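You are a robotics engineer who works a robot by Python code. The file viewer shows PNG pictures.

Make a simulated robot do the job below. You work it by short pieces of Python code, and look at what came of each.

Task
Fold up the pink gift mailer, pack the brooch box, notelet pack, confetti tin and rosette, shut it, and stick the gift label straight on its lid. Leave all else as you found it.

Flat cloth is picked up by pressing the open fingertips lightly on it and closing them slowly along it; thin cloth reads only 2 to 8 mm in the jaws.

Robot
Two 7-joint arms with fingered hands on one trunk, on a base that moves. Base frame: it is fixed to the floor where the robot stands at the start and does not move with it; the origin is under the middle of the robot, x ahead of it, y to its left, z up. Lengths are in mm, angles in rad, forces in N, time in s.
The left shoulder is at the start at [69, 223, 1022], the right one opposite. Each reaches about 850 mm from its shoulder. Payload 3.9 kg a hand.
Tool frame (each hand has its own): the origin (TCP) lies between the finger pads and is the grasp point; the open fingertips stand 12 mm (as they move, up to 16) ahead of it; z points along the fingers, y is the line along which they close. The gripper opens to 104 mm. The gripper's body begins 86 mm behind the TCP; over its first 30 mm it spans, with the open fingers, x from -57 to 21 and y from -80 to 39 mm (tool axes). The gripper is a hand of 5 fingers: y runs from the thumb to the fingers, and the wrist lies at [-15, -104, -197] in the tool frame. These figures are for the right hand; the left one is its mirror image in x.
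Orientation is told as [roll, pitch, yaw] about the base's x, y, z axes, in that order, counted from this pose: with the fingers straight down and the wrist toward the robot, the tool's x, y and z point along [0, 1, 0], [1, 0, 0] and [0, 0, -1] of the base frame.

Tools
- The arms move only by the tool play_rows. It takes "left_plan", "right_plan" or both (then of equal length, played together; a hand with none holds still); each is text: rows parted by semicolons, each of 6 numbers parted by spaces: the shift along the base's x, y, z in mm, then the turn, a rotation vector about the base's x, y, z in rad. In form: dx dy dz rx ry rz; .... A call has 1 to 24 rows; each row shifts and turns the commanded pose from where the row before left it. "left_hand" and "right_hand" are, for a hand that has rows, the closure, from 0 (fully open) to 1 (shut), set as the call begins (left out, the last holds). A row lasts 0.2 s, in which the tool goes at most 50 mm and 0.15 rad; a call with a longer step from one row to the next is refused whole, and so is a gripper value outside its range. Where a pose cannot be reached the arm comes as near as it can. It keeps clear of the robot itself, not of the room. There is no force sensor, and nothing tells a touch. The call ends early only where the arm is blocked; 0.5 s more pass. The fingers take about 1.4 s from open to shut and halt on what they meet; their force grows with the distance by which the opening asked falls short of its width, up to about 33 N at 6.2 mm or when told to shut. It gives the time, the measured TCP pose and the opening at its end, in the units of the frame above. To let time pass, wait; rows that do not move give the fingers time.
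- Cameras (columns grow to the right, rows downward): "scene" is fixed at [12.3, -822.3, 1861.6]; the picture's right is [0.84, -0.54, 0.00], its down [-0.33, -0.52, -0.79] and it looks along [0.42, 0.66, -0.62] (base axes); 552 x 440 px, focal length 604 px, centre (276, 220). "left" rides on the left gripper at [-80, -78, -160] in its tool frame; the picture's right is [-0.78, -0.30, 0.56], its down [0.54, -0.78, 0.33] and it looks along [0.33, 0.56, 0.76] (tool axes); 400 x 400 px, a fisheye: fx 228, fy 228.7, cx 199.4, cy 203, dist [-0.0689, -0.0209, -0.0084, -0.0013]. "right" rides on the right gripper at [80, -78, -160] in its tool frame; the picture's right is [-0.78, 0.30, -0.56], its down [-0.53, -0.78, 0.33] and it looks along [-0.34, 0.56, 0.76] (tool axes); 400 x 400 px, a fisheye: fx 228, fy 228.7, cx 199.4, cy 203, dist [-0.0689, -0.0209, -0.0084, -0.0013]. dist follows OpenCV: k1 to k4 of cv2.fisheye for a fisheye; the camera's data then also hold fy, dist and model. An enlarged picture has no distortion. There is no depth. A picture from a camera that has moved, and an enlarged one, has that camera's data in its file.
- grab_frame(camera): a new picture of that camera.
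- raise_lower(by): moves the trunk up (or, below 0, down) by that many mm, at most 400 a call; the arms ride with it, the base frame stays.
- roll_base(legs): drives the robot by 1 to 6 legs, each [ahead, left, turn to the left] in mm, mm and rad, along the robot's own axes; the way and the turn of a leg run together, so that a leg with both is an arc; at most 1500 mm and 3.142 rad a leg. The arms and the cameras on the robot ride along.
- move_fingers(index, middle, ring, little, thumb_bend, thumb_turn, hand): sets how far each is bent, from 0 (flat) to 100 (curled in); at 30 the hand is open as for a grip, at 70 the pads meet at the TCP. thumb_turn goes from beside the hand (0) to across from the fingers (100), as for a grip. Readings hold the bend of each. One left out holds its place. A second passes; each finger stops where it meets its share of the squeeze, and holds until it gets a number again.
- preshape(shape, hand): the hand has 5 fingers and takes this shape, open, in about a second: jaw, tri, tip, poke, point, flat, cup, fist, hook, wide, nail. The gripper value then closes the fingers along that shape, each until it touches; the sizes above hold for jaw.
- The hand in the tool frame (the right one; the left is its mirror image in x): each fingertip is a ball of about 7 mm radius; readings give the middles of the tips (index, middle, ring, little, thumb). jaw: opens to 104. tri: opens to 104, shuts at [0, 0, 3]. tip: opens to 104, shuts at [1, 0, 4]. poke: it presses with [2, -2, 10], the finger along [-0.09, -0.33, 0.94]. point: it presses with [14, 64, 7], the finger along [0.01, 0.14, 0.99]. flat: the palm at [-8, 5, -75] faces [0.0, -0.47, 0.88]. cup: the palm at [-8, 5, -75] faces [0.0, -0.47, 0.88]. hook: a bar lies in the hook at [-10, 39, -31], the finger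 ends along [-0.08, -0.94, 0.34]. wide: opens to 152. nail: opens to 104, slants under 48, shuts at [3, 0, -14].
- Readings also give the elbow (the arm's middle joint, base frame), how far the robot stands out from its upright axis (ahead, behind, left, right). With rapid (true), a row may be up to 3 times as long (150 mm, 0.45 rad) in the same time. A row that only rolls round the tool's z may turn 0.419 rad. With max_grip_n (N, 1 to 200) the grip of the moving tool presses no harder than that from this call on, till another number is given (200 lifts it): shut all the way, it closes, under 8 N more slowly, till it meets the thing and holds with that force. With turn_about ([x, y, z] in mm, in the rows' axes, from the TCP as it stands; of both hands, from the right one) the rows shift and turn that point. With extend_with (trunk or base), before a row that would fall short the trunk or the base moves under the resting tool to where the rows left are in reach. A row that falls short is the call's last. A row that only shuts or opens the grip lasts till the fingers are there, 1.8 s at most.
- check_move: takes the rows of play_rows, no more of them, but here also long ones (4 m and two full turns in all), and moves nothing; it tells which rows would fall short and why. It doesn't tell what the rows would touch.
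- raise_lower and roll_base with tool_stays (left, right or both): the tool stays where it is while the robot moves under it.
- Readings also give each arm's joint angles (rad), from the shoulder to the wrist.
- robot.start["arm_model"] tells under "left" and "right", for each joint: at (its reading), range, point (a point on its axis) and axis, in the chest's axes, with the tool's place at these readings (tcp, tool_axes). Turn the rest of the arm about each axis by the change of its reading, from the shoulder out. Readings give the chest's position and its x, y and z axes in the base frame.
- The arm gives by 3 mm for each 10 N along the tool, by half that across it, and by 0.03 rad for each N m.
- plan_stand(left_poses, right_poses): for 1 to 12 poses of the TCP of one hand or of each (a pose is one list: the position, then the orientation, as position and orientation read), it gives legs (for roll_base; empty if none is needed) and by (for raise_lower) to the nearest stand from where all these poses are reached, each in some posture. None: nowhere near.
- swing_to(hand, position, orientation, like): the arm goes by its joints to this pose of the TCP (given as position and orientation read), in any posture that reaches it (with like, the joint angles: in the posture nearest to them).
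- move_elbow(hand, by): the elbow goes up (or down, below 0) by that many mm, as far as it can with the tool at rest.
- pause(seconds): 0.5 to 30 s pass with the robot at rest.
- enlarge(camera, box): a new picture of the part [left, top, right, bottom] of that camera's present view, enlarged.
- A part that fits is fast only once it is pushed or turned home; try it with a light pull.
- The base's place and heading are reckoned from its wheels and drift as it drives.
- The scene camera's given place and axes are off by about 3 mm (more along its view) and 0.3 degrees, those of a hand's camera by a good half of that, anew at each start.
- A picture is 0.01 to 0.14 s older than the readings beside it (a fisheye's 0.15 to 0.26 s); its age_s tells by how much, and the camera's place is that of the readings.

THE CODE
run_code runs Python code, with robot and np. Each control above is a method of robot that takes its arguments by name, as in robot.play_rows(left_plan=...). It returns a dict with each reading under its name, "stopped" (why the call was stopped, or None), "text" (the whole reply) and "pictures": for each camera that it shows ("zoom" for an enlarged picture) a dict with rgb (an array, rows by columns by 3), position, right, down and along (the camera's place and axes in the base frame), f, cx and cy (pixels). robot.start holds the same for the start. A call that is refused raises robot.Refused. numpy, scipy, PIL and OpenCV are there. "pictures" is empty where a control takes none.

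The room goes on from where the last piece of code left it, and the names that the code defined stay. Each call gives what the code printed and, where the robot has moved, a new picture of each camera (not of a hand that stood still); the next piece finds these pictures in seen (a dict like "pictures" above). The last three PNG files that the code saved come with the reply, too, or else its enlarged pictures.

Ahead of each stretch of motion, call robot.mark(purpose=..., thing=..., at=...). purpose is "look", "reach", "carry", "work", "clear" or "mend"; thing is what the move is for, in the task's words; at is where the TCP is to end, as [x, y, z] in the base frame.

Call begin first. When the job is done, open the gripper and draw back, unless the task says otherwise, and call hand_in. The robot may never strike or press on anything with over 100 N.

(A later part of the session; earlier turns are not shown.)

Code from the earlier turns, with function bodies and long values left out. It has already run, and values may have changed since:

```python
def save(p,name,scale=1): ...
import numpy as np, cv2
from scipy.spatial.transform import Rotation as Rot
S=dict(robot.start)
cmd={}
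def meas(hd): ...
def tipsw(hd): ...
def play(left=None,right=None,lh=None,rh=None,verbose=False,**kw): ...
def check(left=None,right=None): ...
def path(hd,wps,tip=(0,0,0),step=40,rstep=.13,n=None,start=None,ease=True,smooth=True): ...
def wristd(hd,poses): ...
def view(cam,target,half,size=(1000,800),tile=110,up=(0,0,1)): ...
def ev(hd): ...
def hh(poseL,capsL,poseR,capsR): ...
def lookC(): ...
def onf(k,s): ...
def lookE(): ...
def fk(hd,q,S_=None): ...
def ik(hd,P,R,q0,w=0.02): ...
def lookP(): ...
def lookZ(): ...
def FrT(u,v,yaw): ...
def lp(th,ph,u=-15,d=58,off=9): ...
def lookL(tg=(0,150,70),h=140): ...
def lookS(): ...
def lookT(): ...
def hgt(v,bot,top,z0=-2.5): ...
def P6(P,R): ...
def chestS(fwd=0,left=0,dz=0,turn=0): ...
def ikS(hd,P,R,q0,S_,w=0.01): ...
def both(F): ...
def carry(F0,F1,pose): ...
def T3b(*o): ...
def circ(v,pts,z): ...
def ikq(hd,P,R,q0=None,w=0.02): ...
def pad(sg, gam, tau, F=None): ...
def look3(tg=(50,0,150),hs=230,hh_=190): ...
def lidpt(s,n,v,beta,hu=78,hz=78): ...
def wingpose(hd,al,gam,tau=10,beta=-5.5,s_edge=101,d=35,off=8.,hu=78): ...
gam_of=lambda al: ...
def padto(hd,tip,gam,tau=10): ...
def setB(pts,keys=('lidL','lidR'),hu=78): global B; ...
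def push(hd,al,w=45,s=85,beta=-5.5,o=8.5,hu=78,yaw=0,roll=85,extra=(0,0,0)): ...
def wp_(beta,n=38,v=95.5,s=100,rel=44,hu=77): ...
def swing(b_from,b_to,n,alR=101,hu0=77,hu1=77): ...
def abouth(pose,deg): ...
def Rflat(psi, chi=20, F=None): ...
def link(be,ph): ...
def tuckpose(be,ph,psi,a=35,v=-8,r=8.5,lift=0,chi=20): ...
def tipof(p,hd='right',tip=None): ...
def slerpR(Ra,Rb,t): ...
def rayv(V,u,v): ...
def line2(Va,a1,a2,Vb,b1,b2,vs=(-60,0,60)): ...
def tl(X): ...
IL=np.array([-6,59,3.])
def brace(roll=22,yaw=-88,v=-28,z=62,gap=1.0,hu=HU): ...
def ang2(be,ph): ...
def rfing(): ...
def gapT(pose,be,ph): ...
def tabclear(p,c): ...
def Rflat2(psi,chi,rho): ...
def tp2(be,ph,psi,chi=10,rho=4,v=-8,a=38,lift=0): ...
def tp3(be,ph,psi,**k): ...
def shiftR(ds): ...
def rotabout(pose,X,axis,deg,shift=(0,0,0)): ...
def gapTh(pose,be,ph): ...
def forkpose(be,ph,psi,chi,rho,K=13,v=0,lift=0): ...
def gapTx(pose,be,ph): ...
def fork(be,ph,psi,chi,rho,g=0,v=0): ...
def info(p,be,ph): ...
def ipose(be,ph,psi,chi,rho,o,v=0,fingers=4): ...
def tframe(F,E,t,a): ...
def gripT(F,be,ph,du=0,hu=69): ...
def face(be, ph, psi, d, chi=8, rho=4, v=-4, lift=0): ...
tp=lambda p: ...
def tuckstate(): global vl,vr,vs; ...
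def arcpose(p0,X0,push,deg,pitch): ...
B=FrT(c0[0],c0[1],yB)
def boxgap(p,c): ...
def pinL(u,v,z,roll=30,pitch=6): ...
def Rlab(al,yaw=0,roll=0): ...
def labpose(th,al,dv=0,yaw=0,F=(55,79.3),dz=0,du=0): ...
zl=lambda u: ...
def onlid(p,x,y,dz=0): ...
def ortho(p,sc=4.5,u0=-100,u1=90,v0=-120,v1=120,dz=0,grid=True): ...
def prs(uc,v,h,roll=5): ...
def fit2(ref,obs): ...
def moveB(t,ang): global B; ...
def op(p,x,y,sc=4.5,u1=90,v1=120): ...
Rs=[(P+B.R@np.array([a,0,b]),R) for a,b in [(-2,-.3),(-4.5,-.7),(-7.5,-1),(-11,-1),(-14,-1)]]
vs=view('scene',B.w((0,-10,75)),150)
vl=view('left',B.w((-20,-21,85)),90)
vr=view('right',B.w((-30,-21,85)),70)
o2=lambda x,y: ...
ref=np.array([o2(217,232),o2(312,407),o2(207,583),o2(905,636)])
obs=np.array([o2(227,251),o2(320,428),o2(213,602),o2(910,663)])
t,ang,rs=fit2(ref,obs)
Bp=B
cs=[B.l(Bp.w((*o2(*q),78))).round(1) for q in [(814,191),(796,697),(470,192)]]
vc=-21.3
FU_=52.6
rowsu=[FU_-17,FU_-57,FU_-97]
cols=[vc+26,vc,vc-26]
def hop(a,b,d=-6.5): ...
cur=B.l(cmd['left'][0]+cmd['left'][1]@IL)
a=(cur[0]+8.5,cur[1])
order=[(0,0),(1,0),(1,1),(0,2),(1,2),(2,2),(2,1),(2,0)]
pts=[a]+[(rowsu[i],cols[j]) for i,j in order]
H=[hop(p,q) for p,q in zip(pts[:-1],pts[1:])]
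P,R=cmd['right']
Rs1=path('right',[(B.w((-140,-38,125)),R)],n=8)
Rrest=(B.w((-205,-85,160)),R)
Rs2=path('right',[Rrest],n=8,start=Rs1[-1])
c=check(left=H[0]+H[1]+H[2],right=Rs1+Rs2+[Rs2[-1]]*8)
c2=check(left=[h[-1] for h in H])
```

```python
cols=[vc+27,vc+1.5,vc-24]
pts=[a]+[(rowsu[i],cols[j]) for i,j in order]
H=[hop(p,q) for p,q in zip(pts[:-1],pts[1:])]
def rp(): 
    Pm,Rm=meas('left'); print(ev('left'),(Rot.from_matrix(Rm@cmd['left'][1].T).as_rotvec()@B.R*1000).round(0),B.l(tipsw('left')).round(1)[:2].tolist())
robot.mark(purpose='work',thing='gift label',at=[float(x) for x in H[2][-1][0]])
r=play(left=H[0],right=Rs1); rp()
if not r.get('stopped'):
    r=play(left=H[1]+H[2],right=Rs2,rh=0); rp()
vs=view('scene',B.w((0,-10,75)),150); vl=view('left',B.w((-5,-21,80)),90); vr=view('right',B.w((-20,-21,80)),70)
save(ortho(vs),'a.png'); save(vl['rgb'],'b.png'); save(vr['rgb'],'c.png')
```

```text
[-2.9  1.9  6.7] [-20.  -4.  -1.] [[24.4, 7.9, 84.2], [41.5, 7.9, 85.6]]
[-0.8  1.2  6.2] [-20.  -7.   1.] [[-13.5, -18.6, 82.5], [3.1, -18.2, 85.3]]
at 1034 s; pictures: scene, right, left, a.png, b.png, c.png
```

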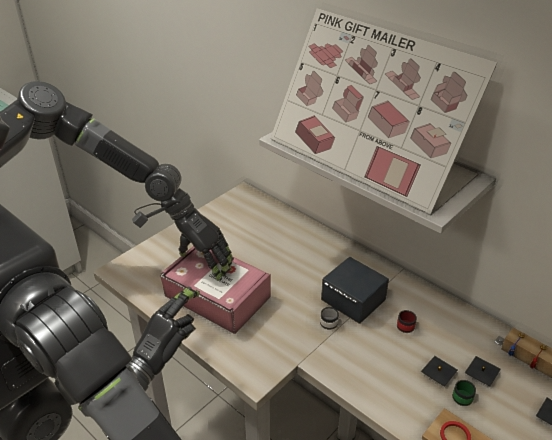

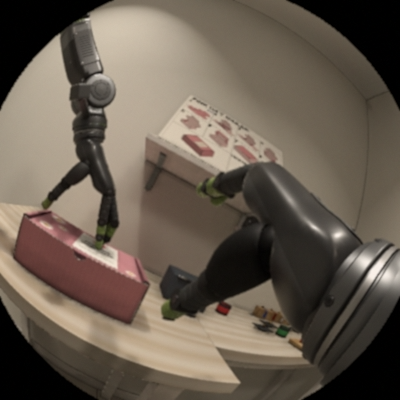

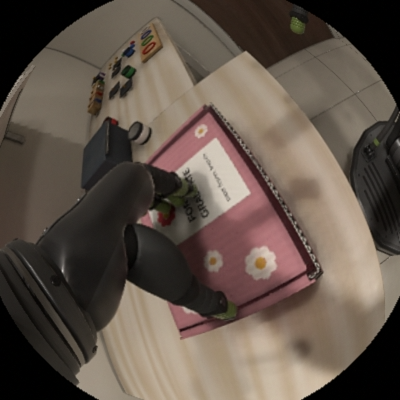

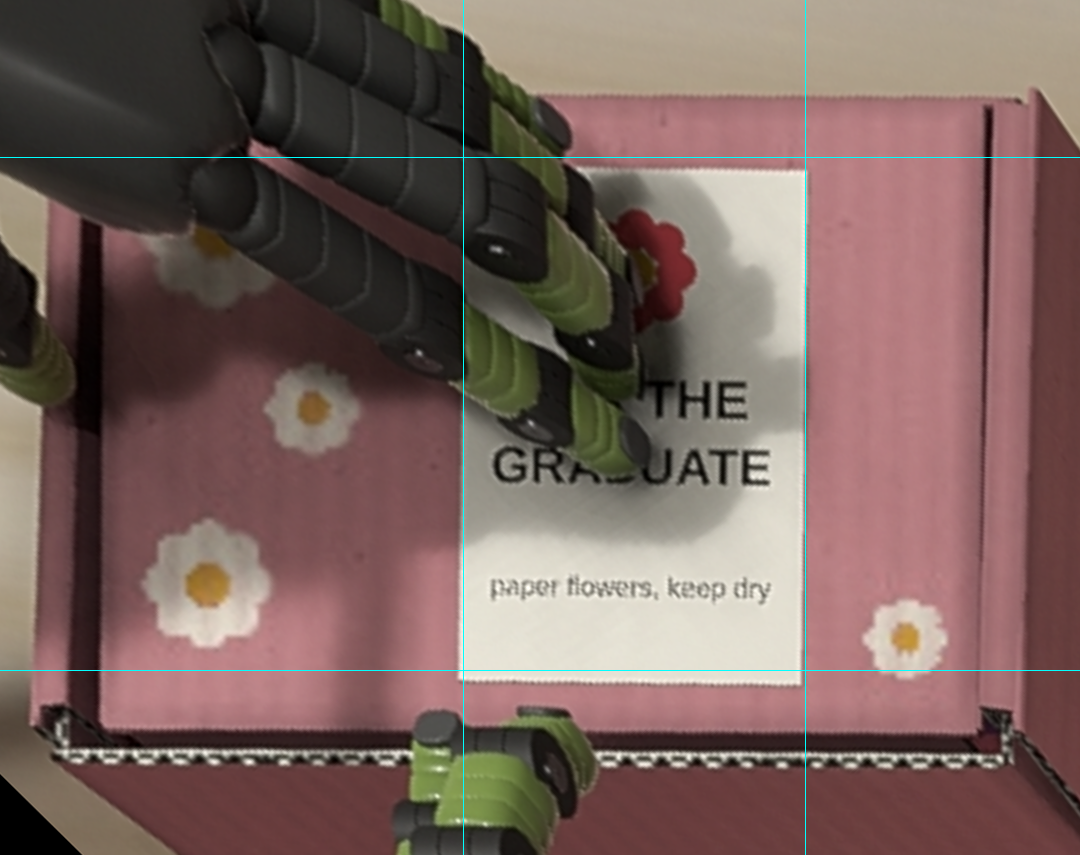

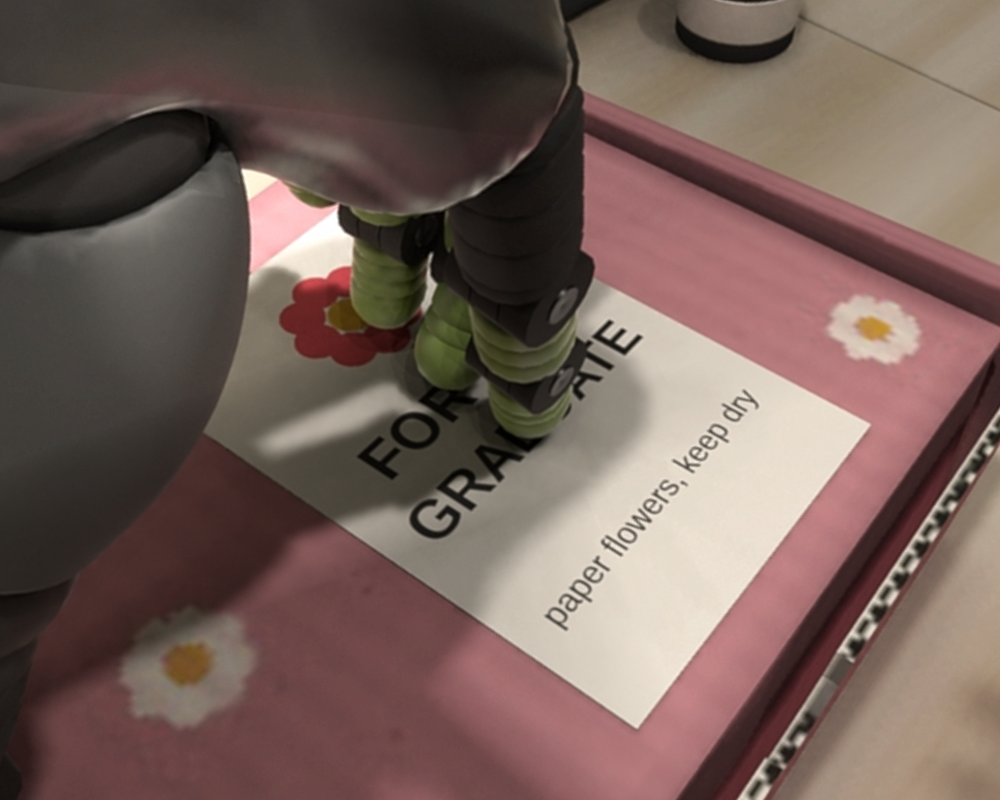

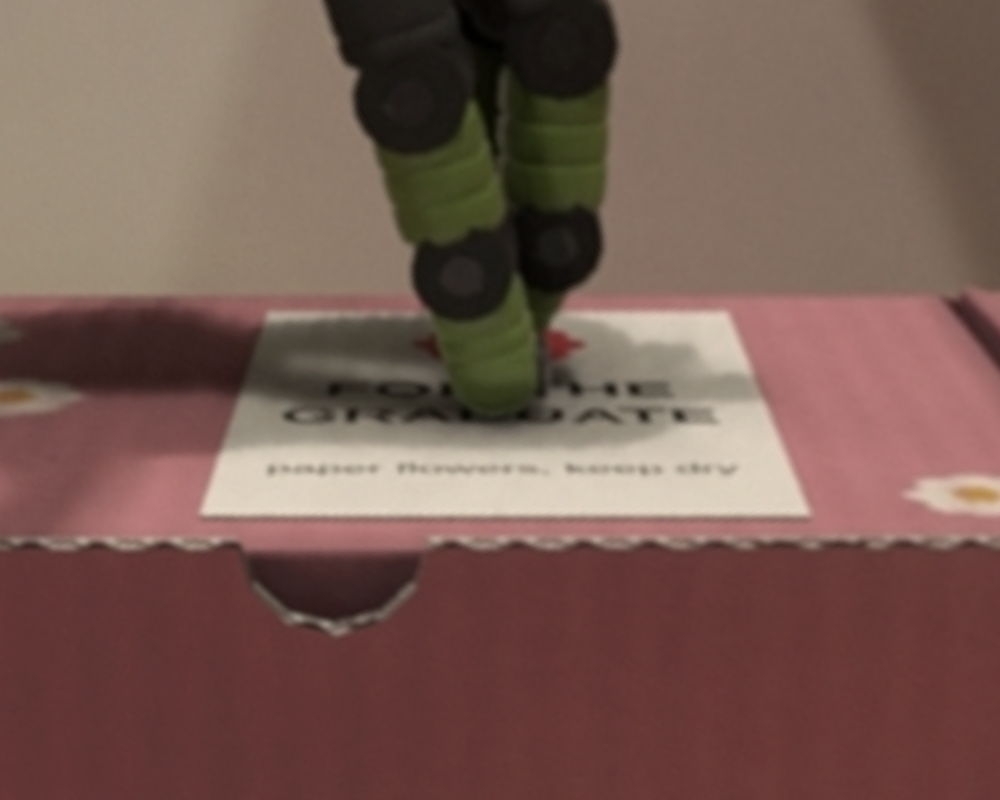

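```python
robot.mark(purpose='work',thing='gift label',at=[float(x) for x in H[-1][-1][0]])
r=play(left=H[3]+H[4]+H[5]); rp()
if not r.get('stopped'):
    r=play(left=H[6]+H[7]); rp()
if not r.get('stopped'):
    up=[prs(*pts[-1],0),prs(*pts[-1],9)]
    Rl=up[-1][1]
    aw=path('left',[(B.w((-58,25,130)),Rl),(B.w((-85,130,190)),Rl)],tip=IL,start=up[-1],step=32)
    c=check(left=up+aw); print(c['text'][:30],wristd('left',aw))
    if 'every row' in c['text']:
        robot.mark(purpose='clear',thing='gift label',at=[float(x) for x in aw[-1][0]])
        r=play(left=up+aw,lh=0)
vs=view('scene',B.w((0,0,60)),170); vl=view('left',B.w((-5,0,70)),150); vr=view('right',B.w((-20,0,55)),150)
save(ortho(vs),'a.png'); save(vl['rgb'],'b.png'); save(vr['rgb'],'c.png')
```

```text
[-2.8 -1.4  5.9] [-20.  -5.   0.] [[-55.9, -46.4, 81.0], [-39.6, -46.5, 82.2]]
[-2.2 -0.5  6.1] [-15.  -6.   1.] [[-55.0, 5.5, 80.9], [-37.3, 5.6, 83.1]]
every row is in reach
left fingertips at the last pose, as now bent (base frame): [[327.0, 234.0, 973.0], [342.0, 241.0, 973.0], [358.0, 246.0, 978.0], [371.0, 251.0, 999.0], [288.0, 346.0, 988.0]]
every row is in reach
left fin [424, 412, 399, 387, 374, 362, 357]
at 1047 s; pictures: scene, left, a.png, b.png, c.png
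```

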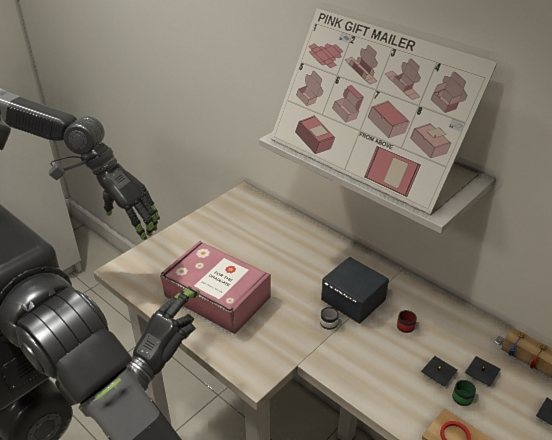

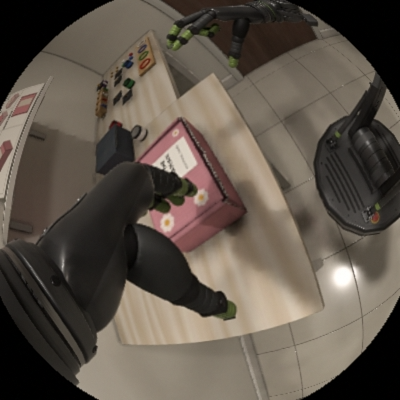

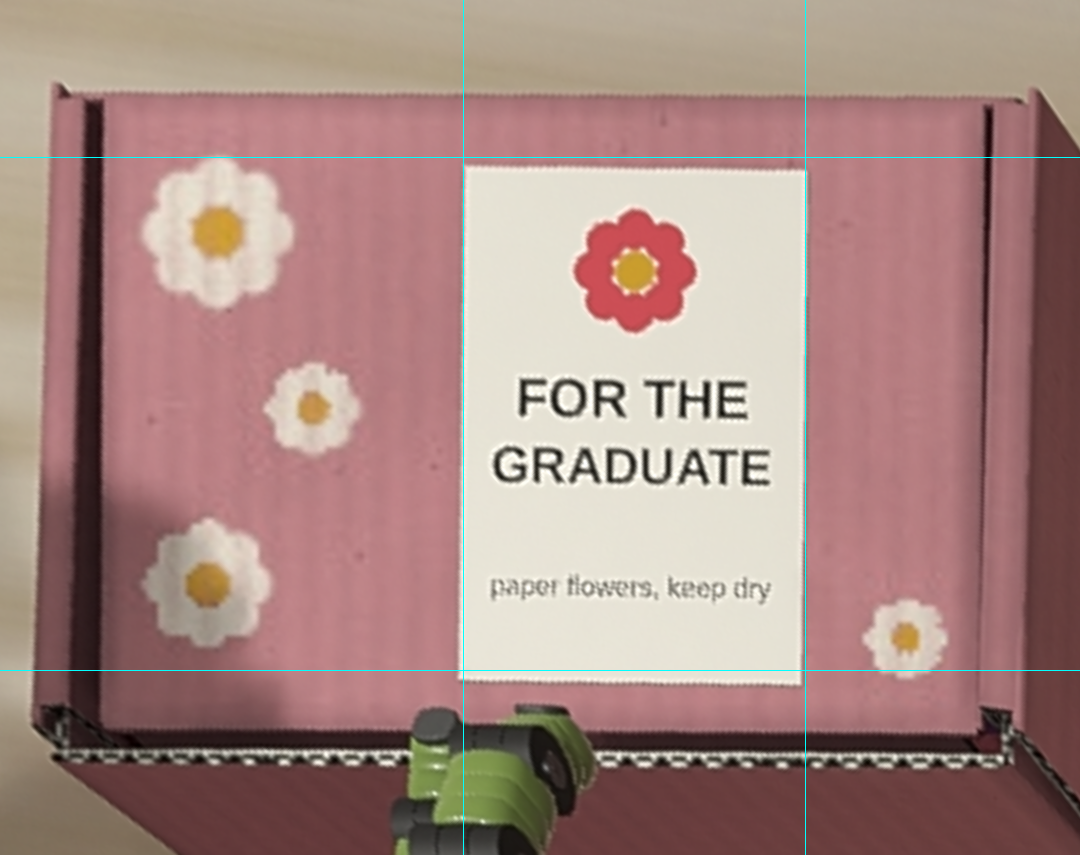

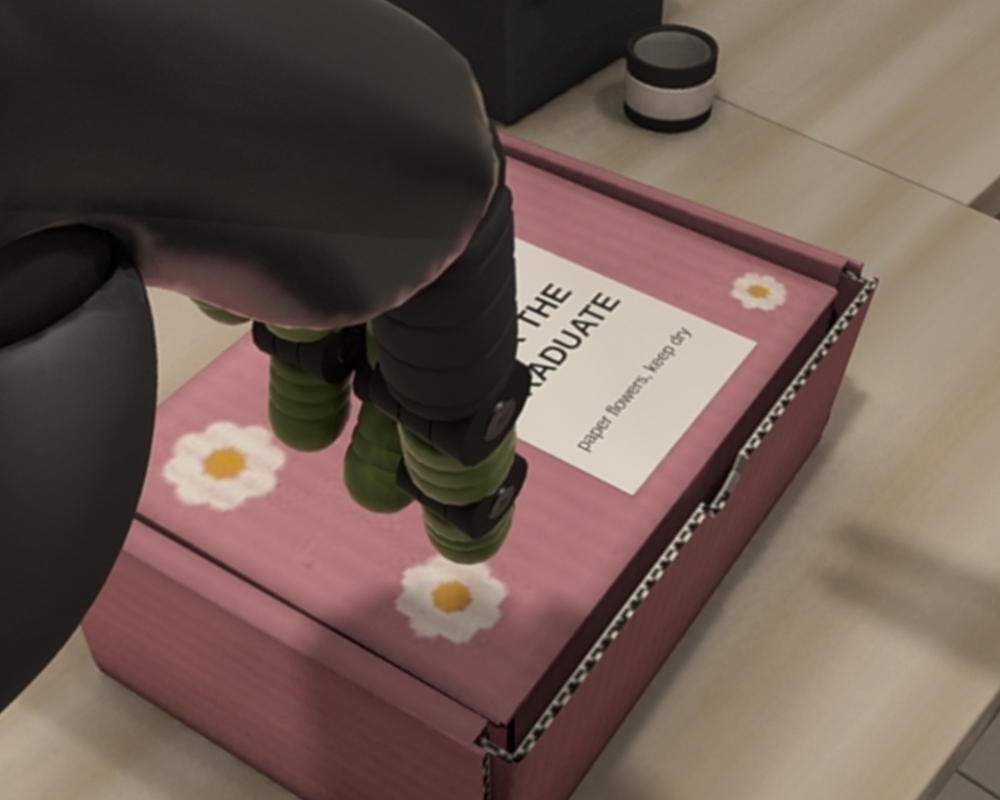

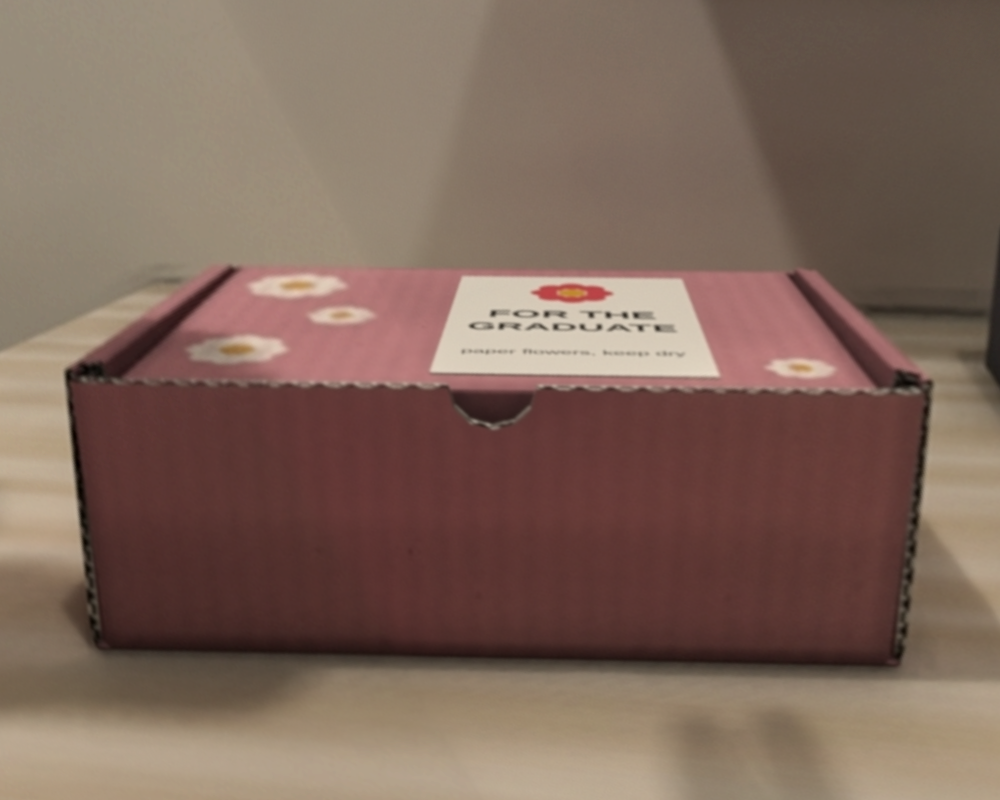

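```python
s0=robot.start['pictures']['scene']['rgb']; s1=robot.grab_frame(camera='scene')['pictures']['scene']['rgb']
im=np.concatenate([cv2.resize(np.ascontiguousarray(x[150:440,80:552]),None,fx=2,fy=2,interpolation=cv2.INTER_CUBIC) for x in (s0,s1)],0); save(im,'a.png')
v1=view('right',B.w((-20,-21,77)),60); save(v1['rgb'],'b.png'); save(vs['rgb'],'c.png')
print(S['left_finger_gap'],S['right_finger_gap'],B.l(tipsw('left')).round(0).tolist(),B.l(tipsw('right')).round(0).tolist())
c=[o2(465,166),o2(807,170),o2(802,685),o2(459,679)]; print(np.round(c,1))
print('label yaw',np.degrees(np.arctan2(c[0][1]+c[1][1]-c[2][1]-c[3][1],c[0][0]+c[1][0]-c[2][0]-c[3][0])))
```

```text
98.6 101.2 [[-87.0, 134.0, 188.0], [-70.0, 133.0, 189.0], [-53.0, 133.0, 194.0], [-41.0, 132.0, 214.0], [-78.0, 252.0, 204.0]] [[-179.0, -80.0, 210.0], [-176.0, -100.0, 211.0], [-259.0, -114.0, 175.0], [-264.0, -125.0, 175.0], [-228.0, -83.0, 105.0]]
[[ 53.1  16.7]
 [ 52.2 -59.3]
 [-62.2 -58.2]
 [-60.9  18. ]]
label yaw -0.6130637373245629
at 1047 s; pictures: a.png, b.png, c.png
```

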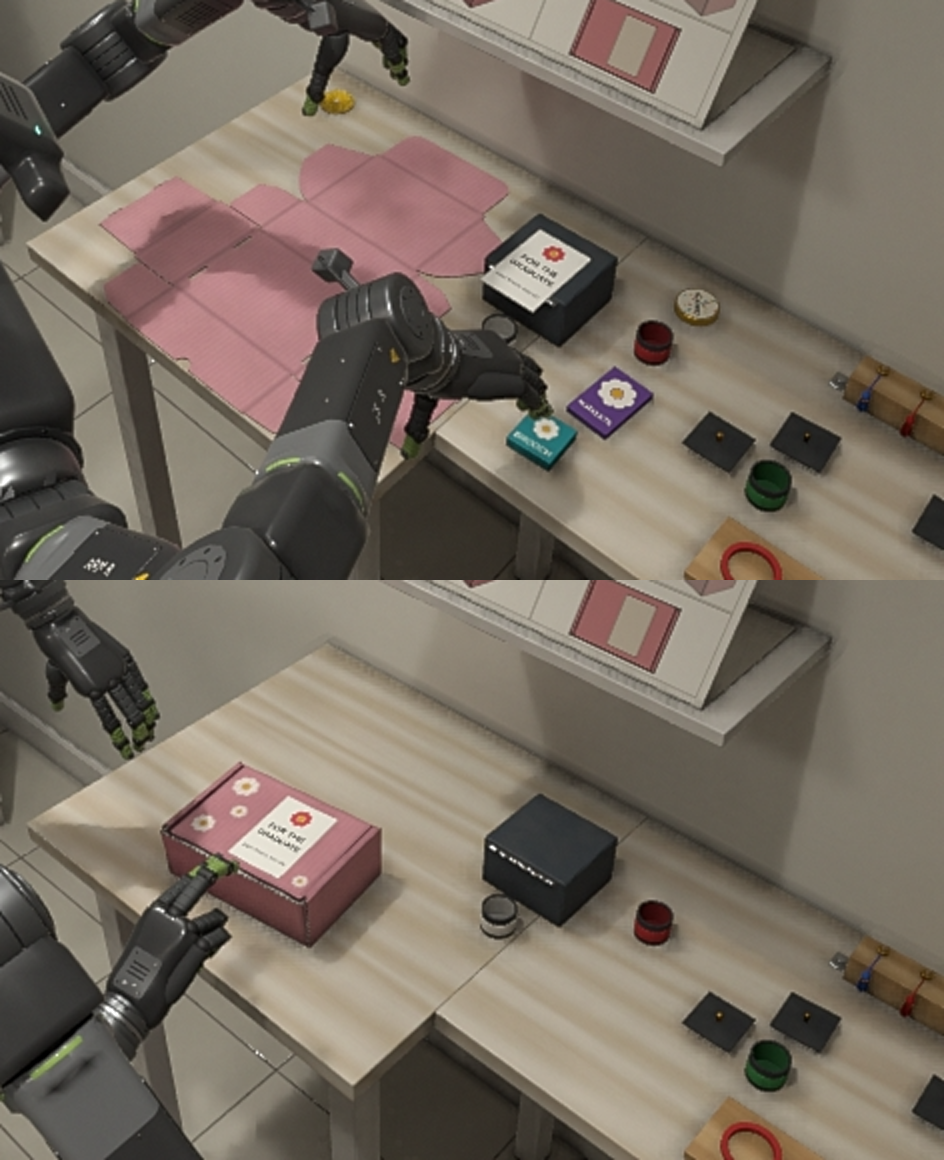

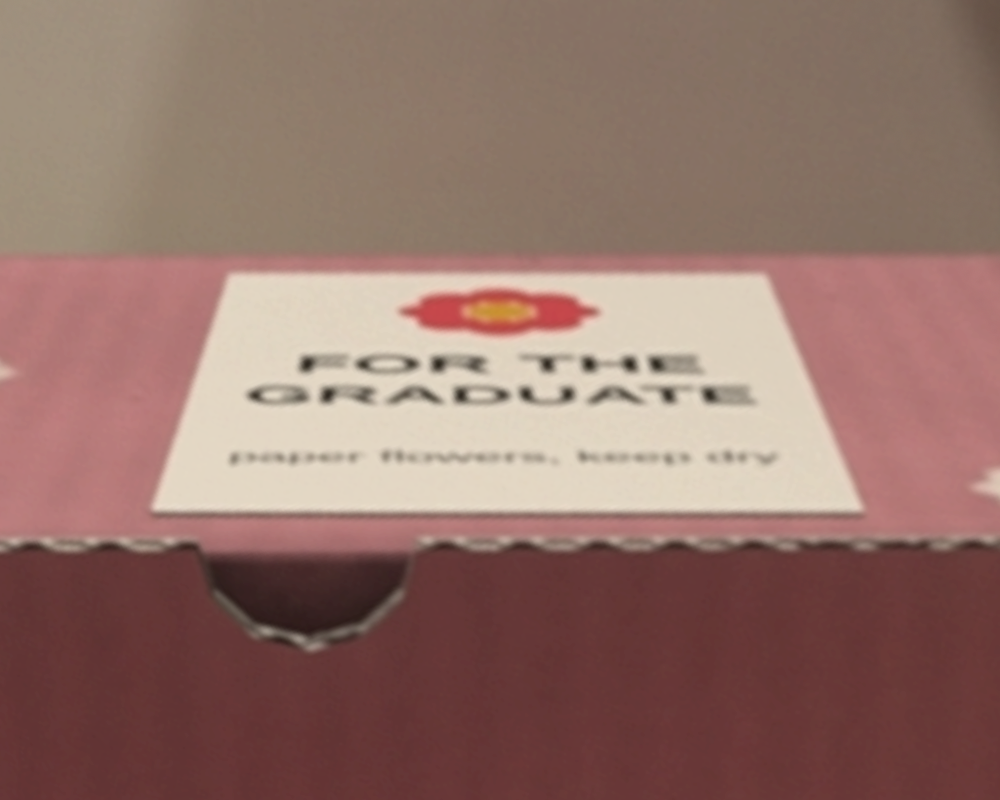

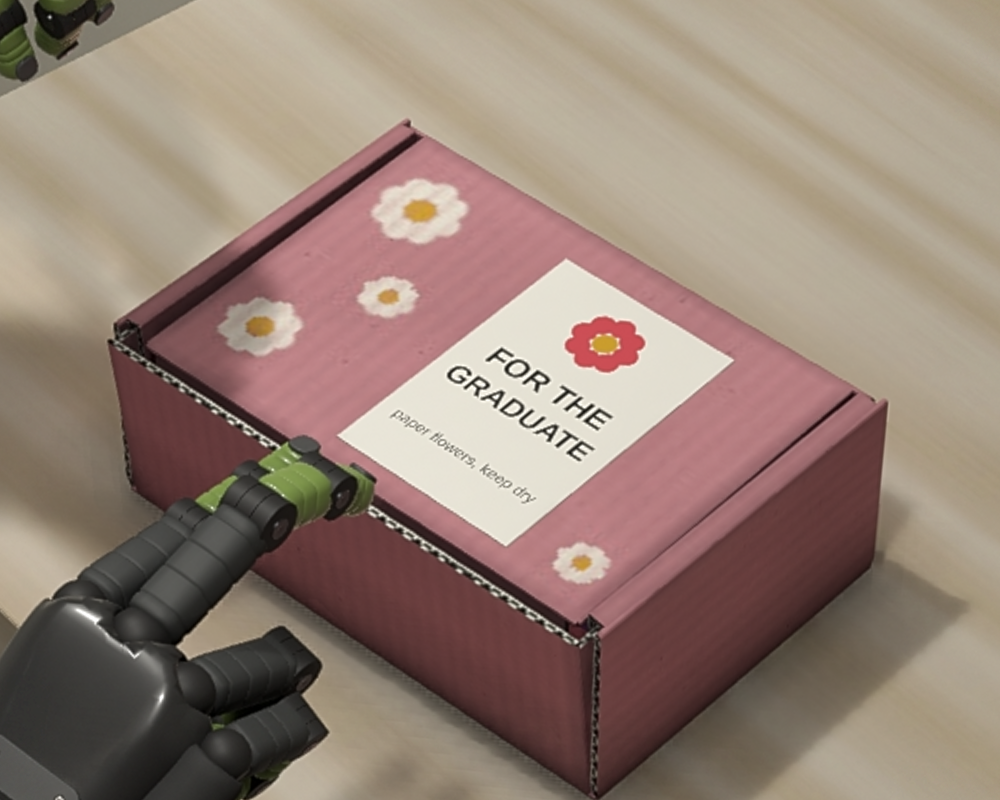

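Request:
hand_in()

```text
Handed in.
```

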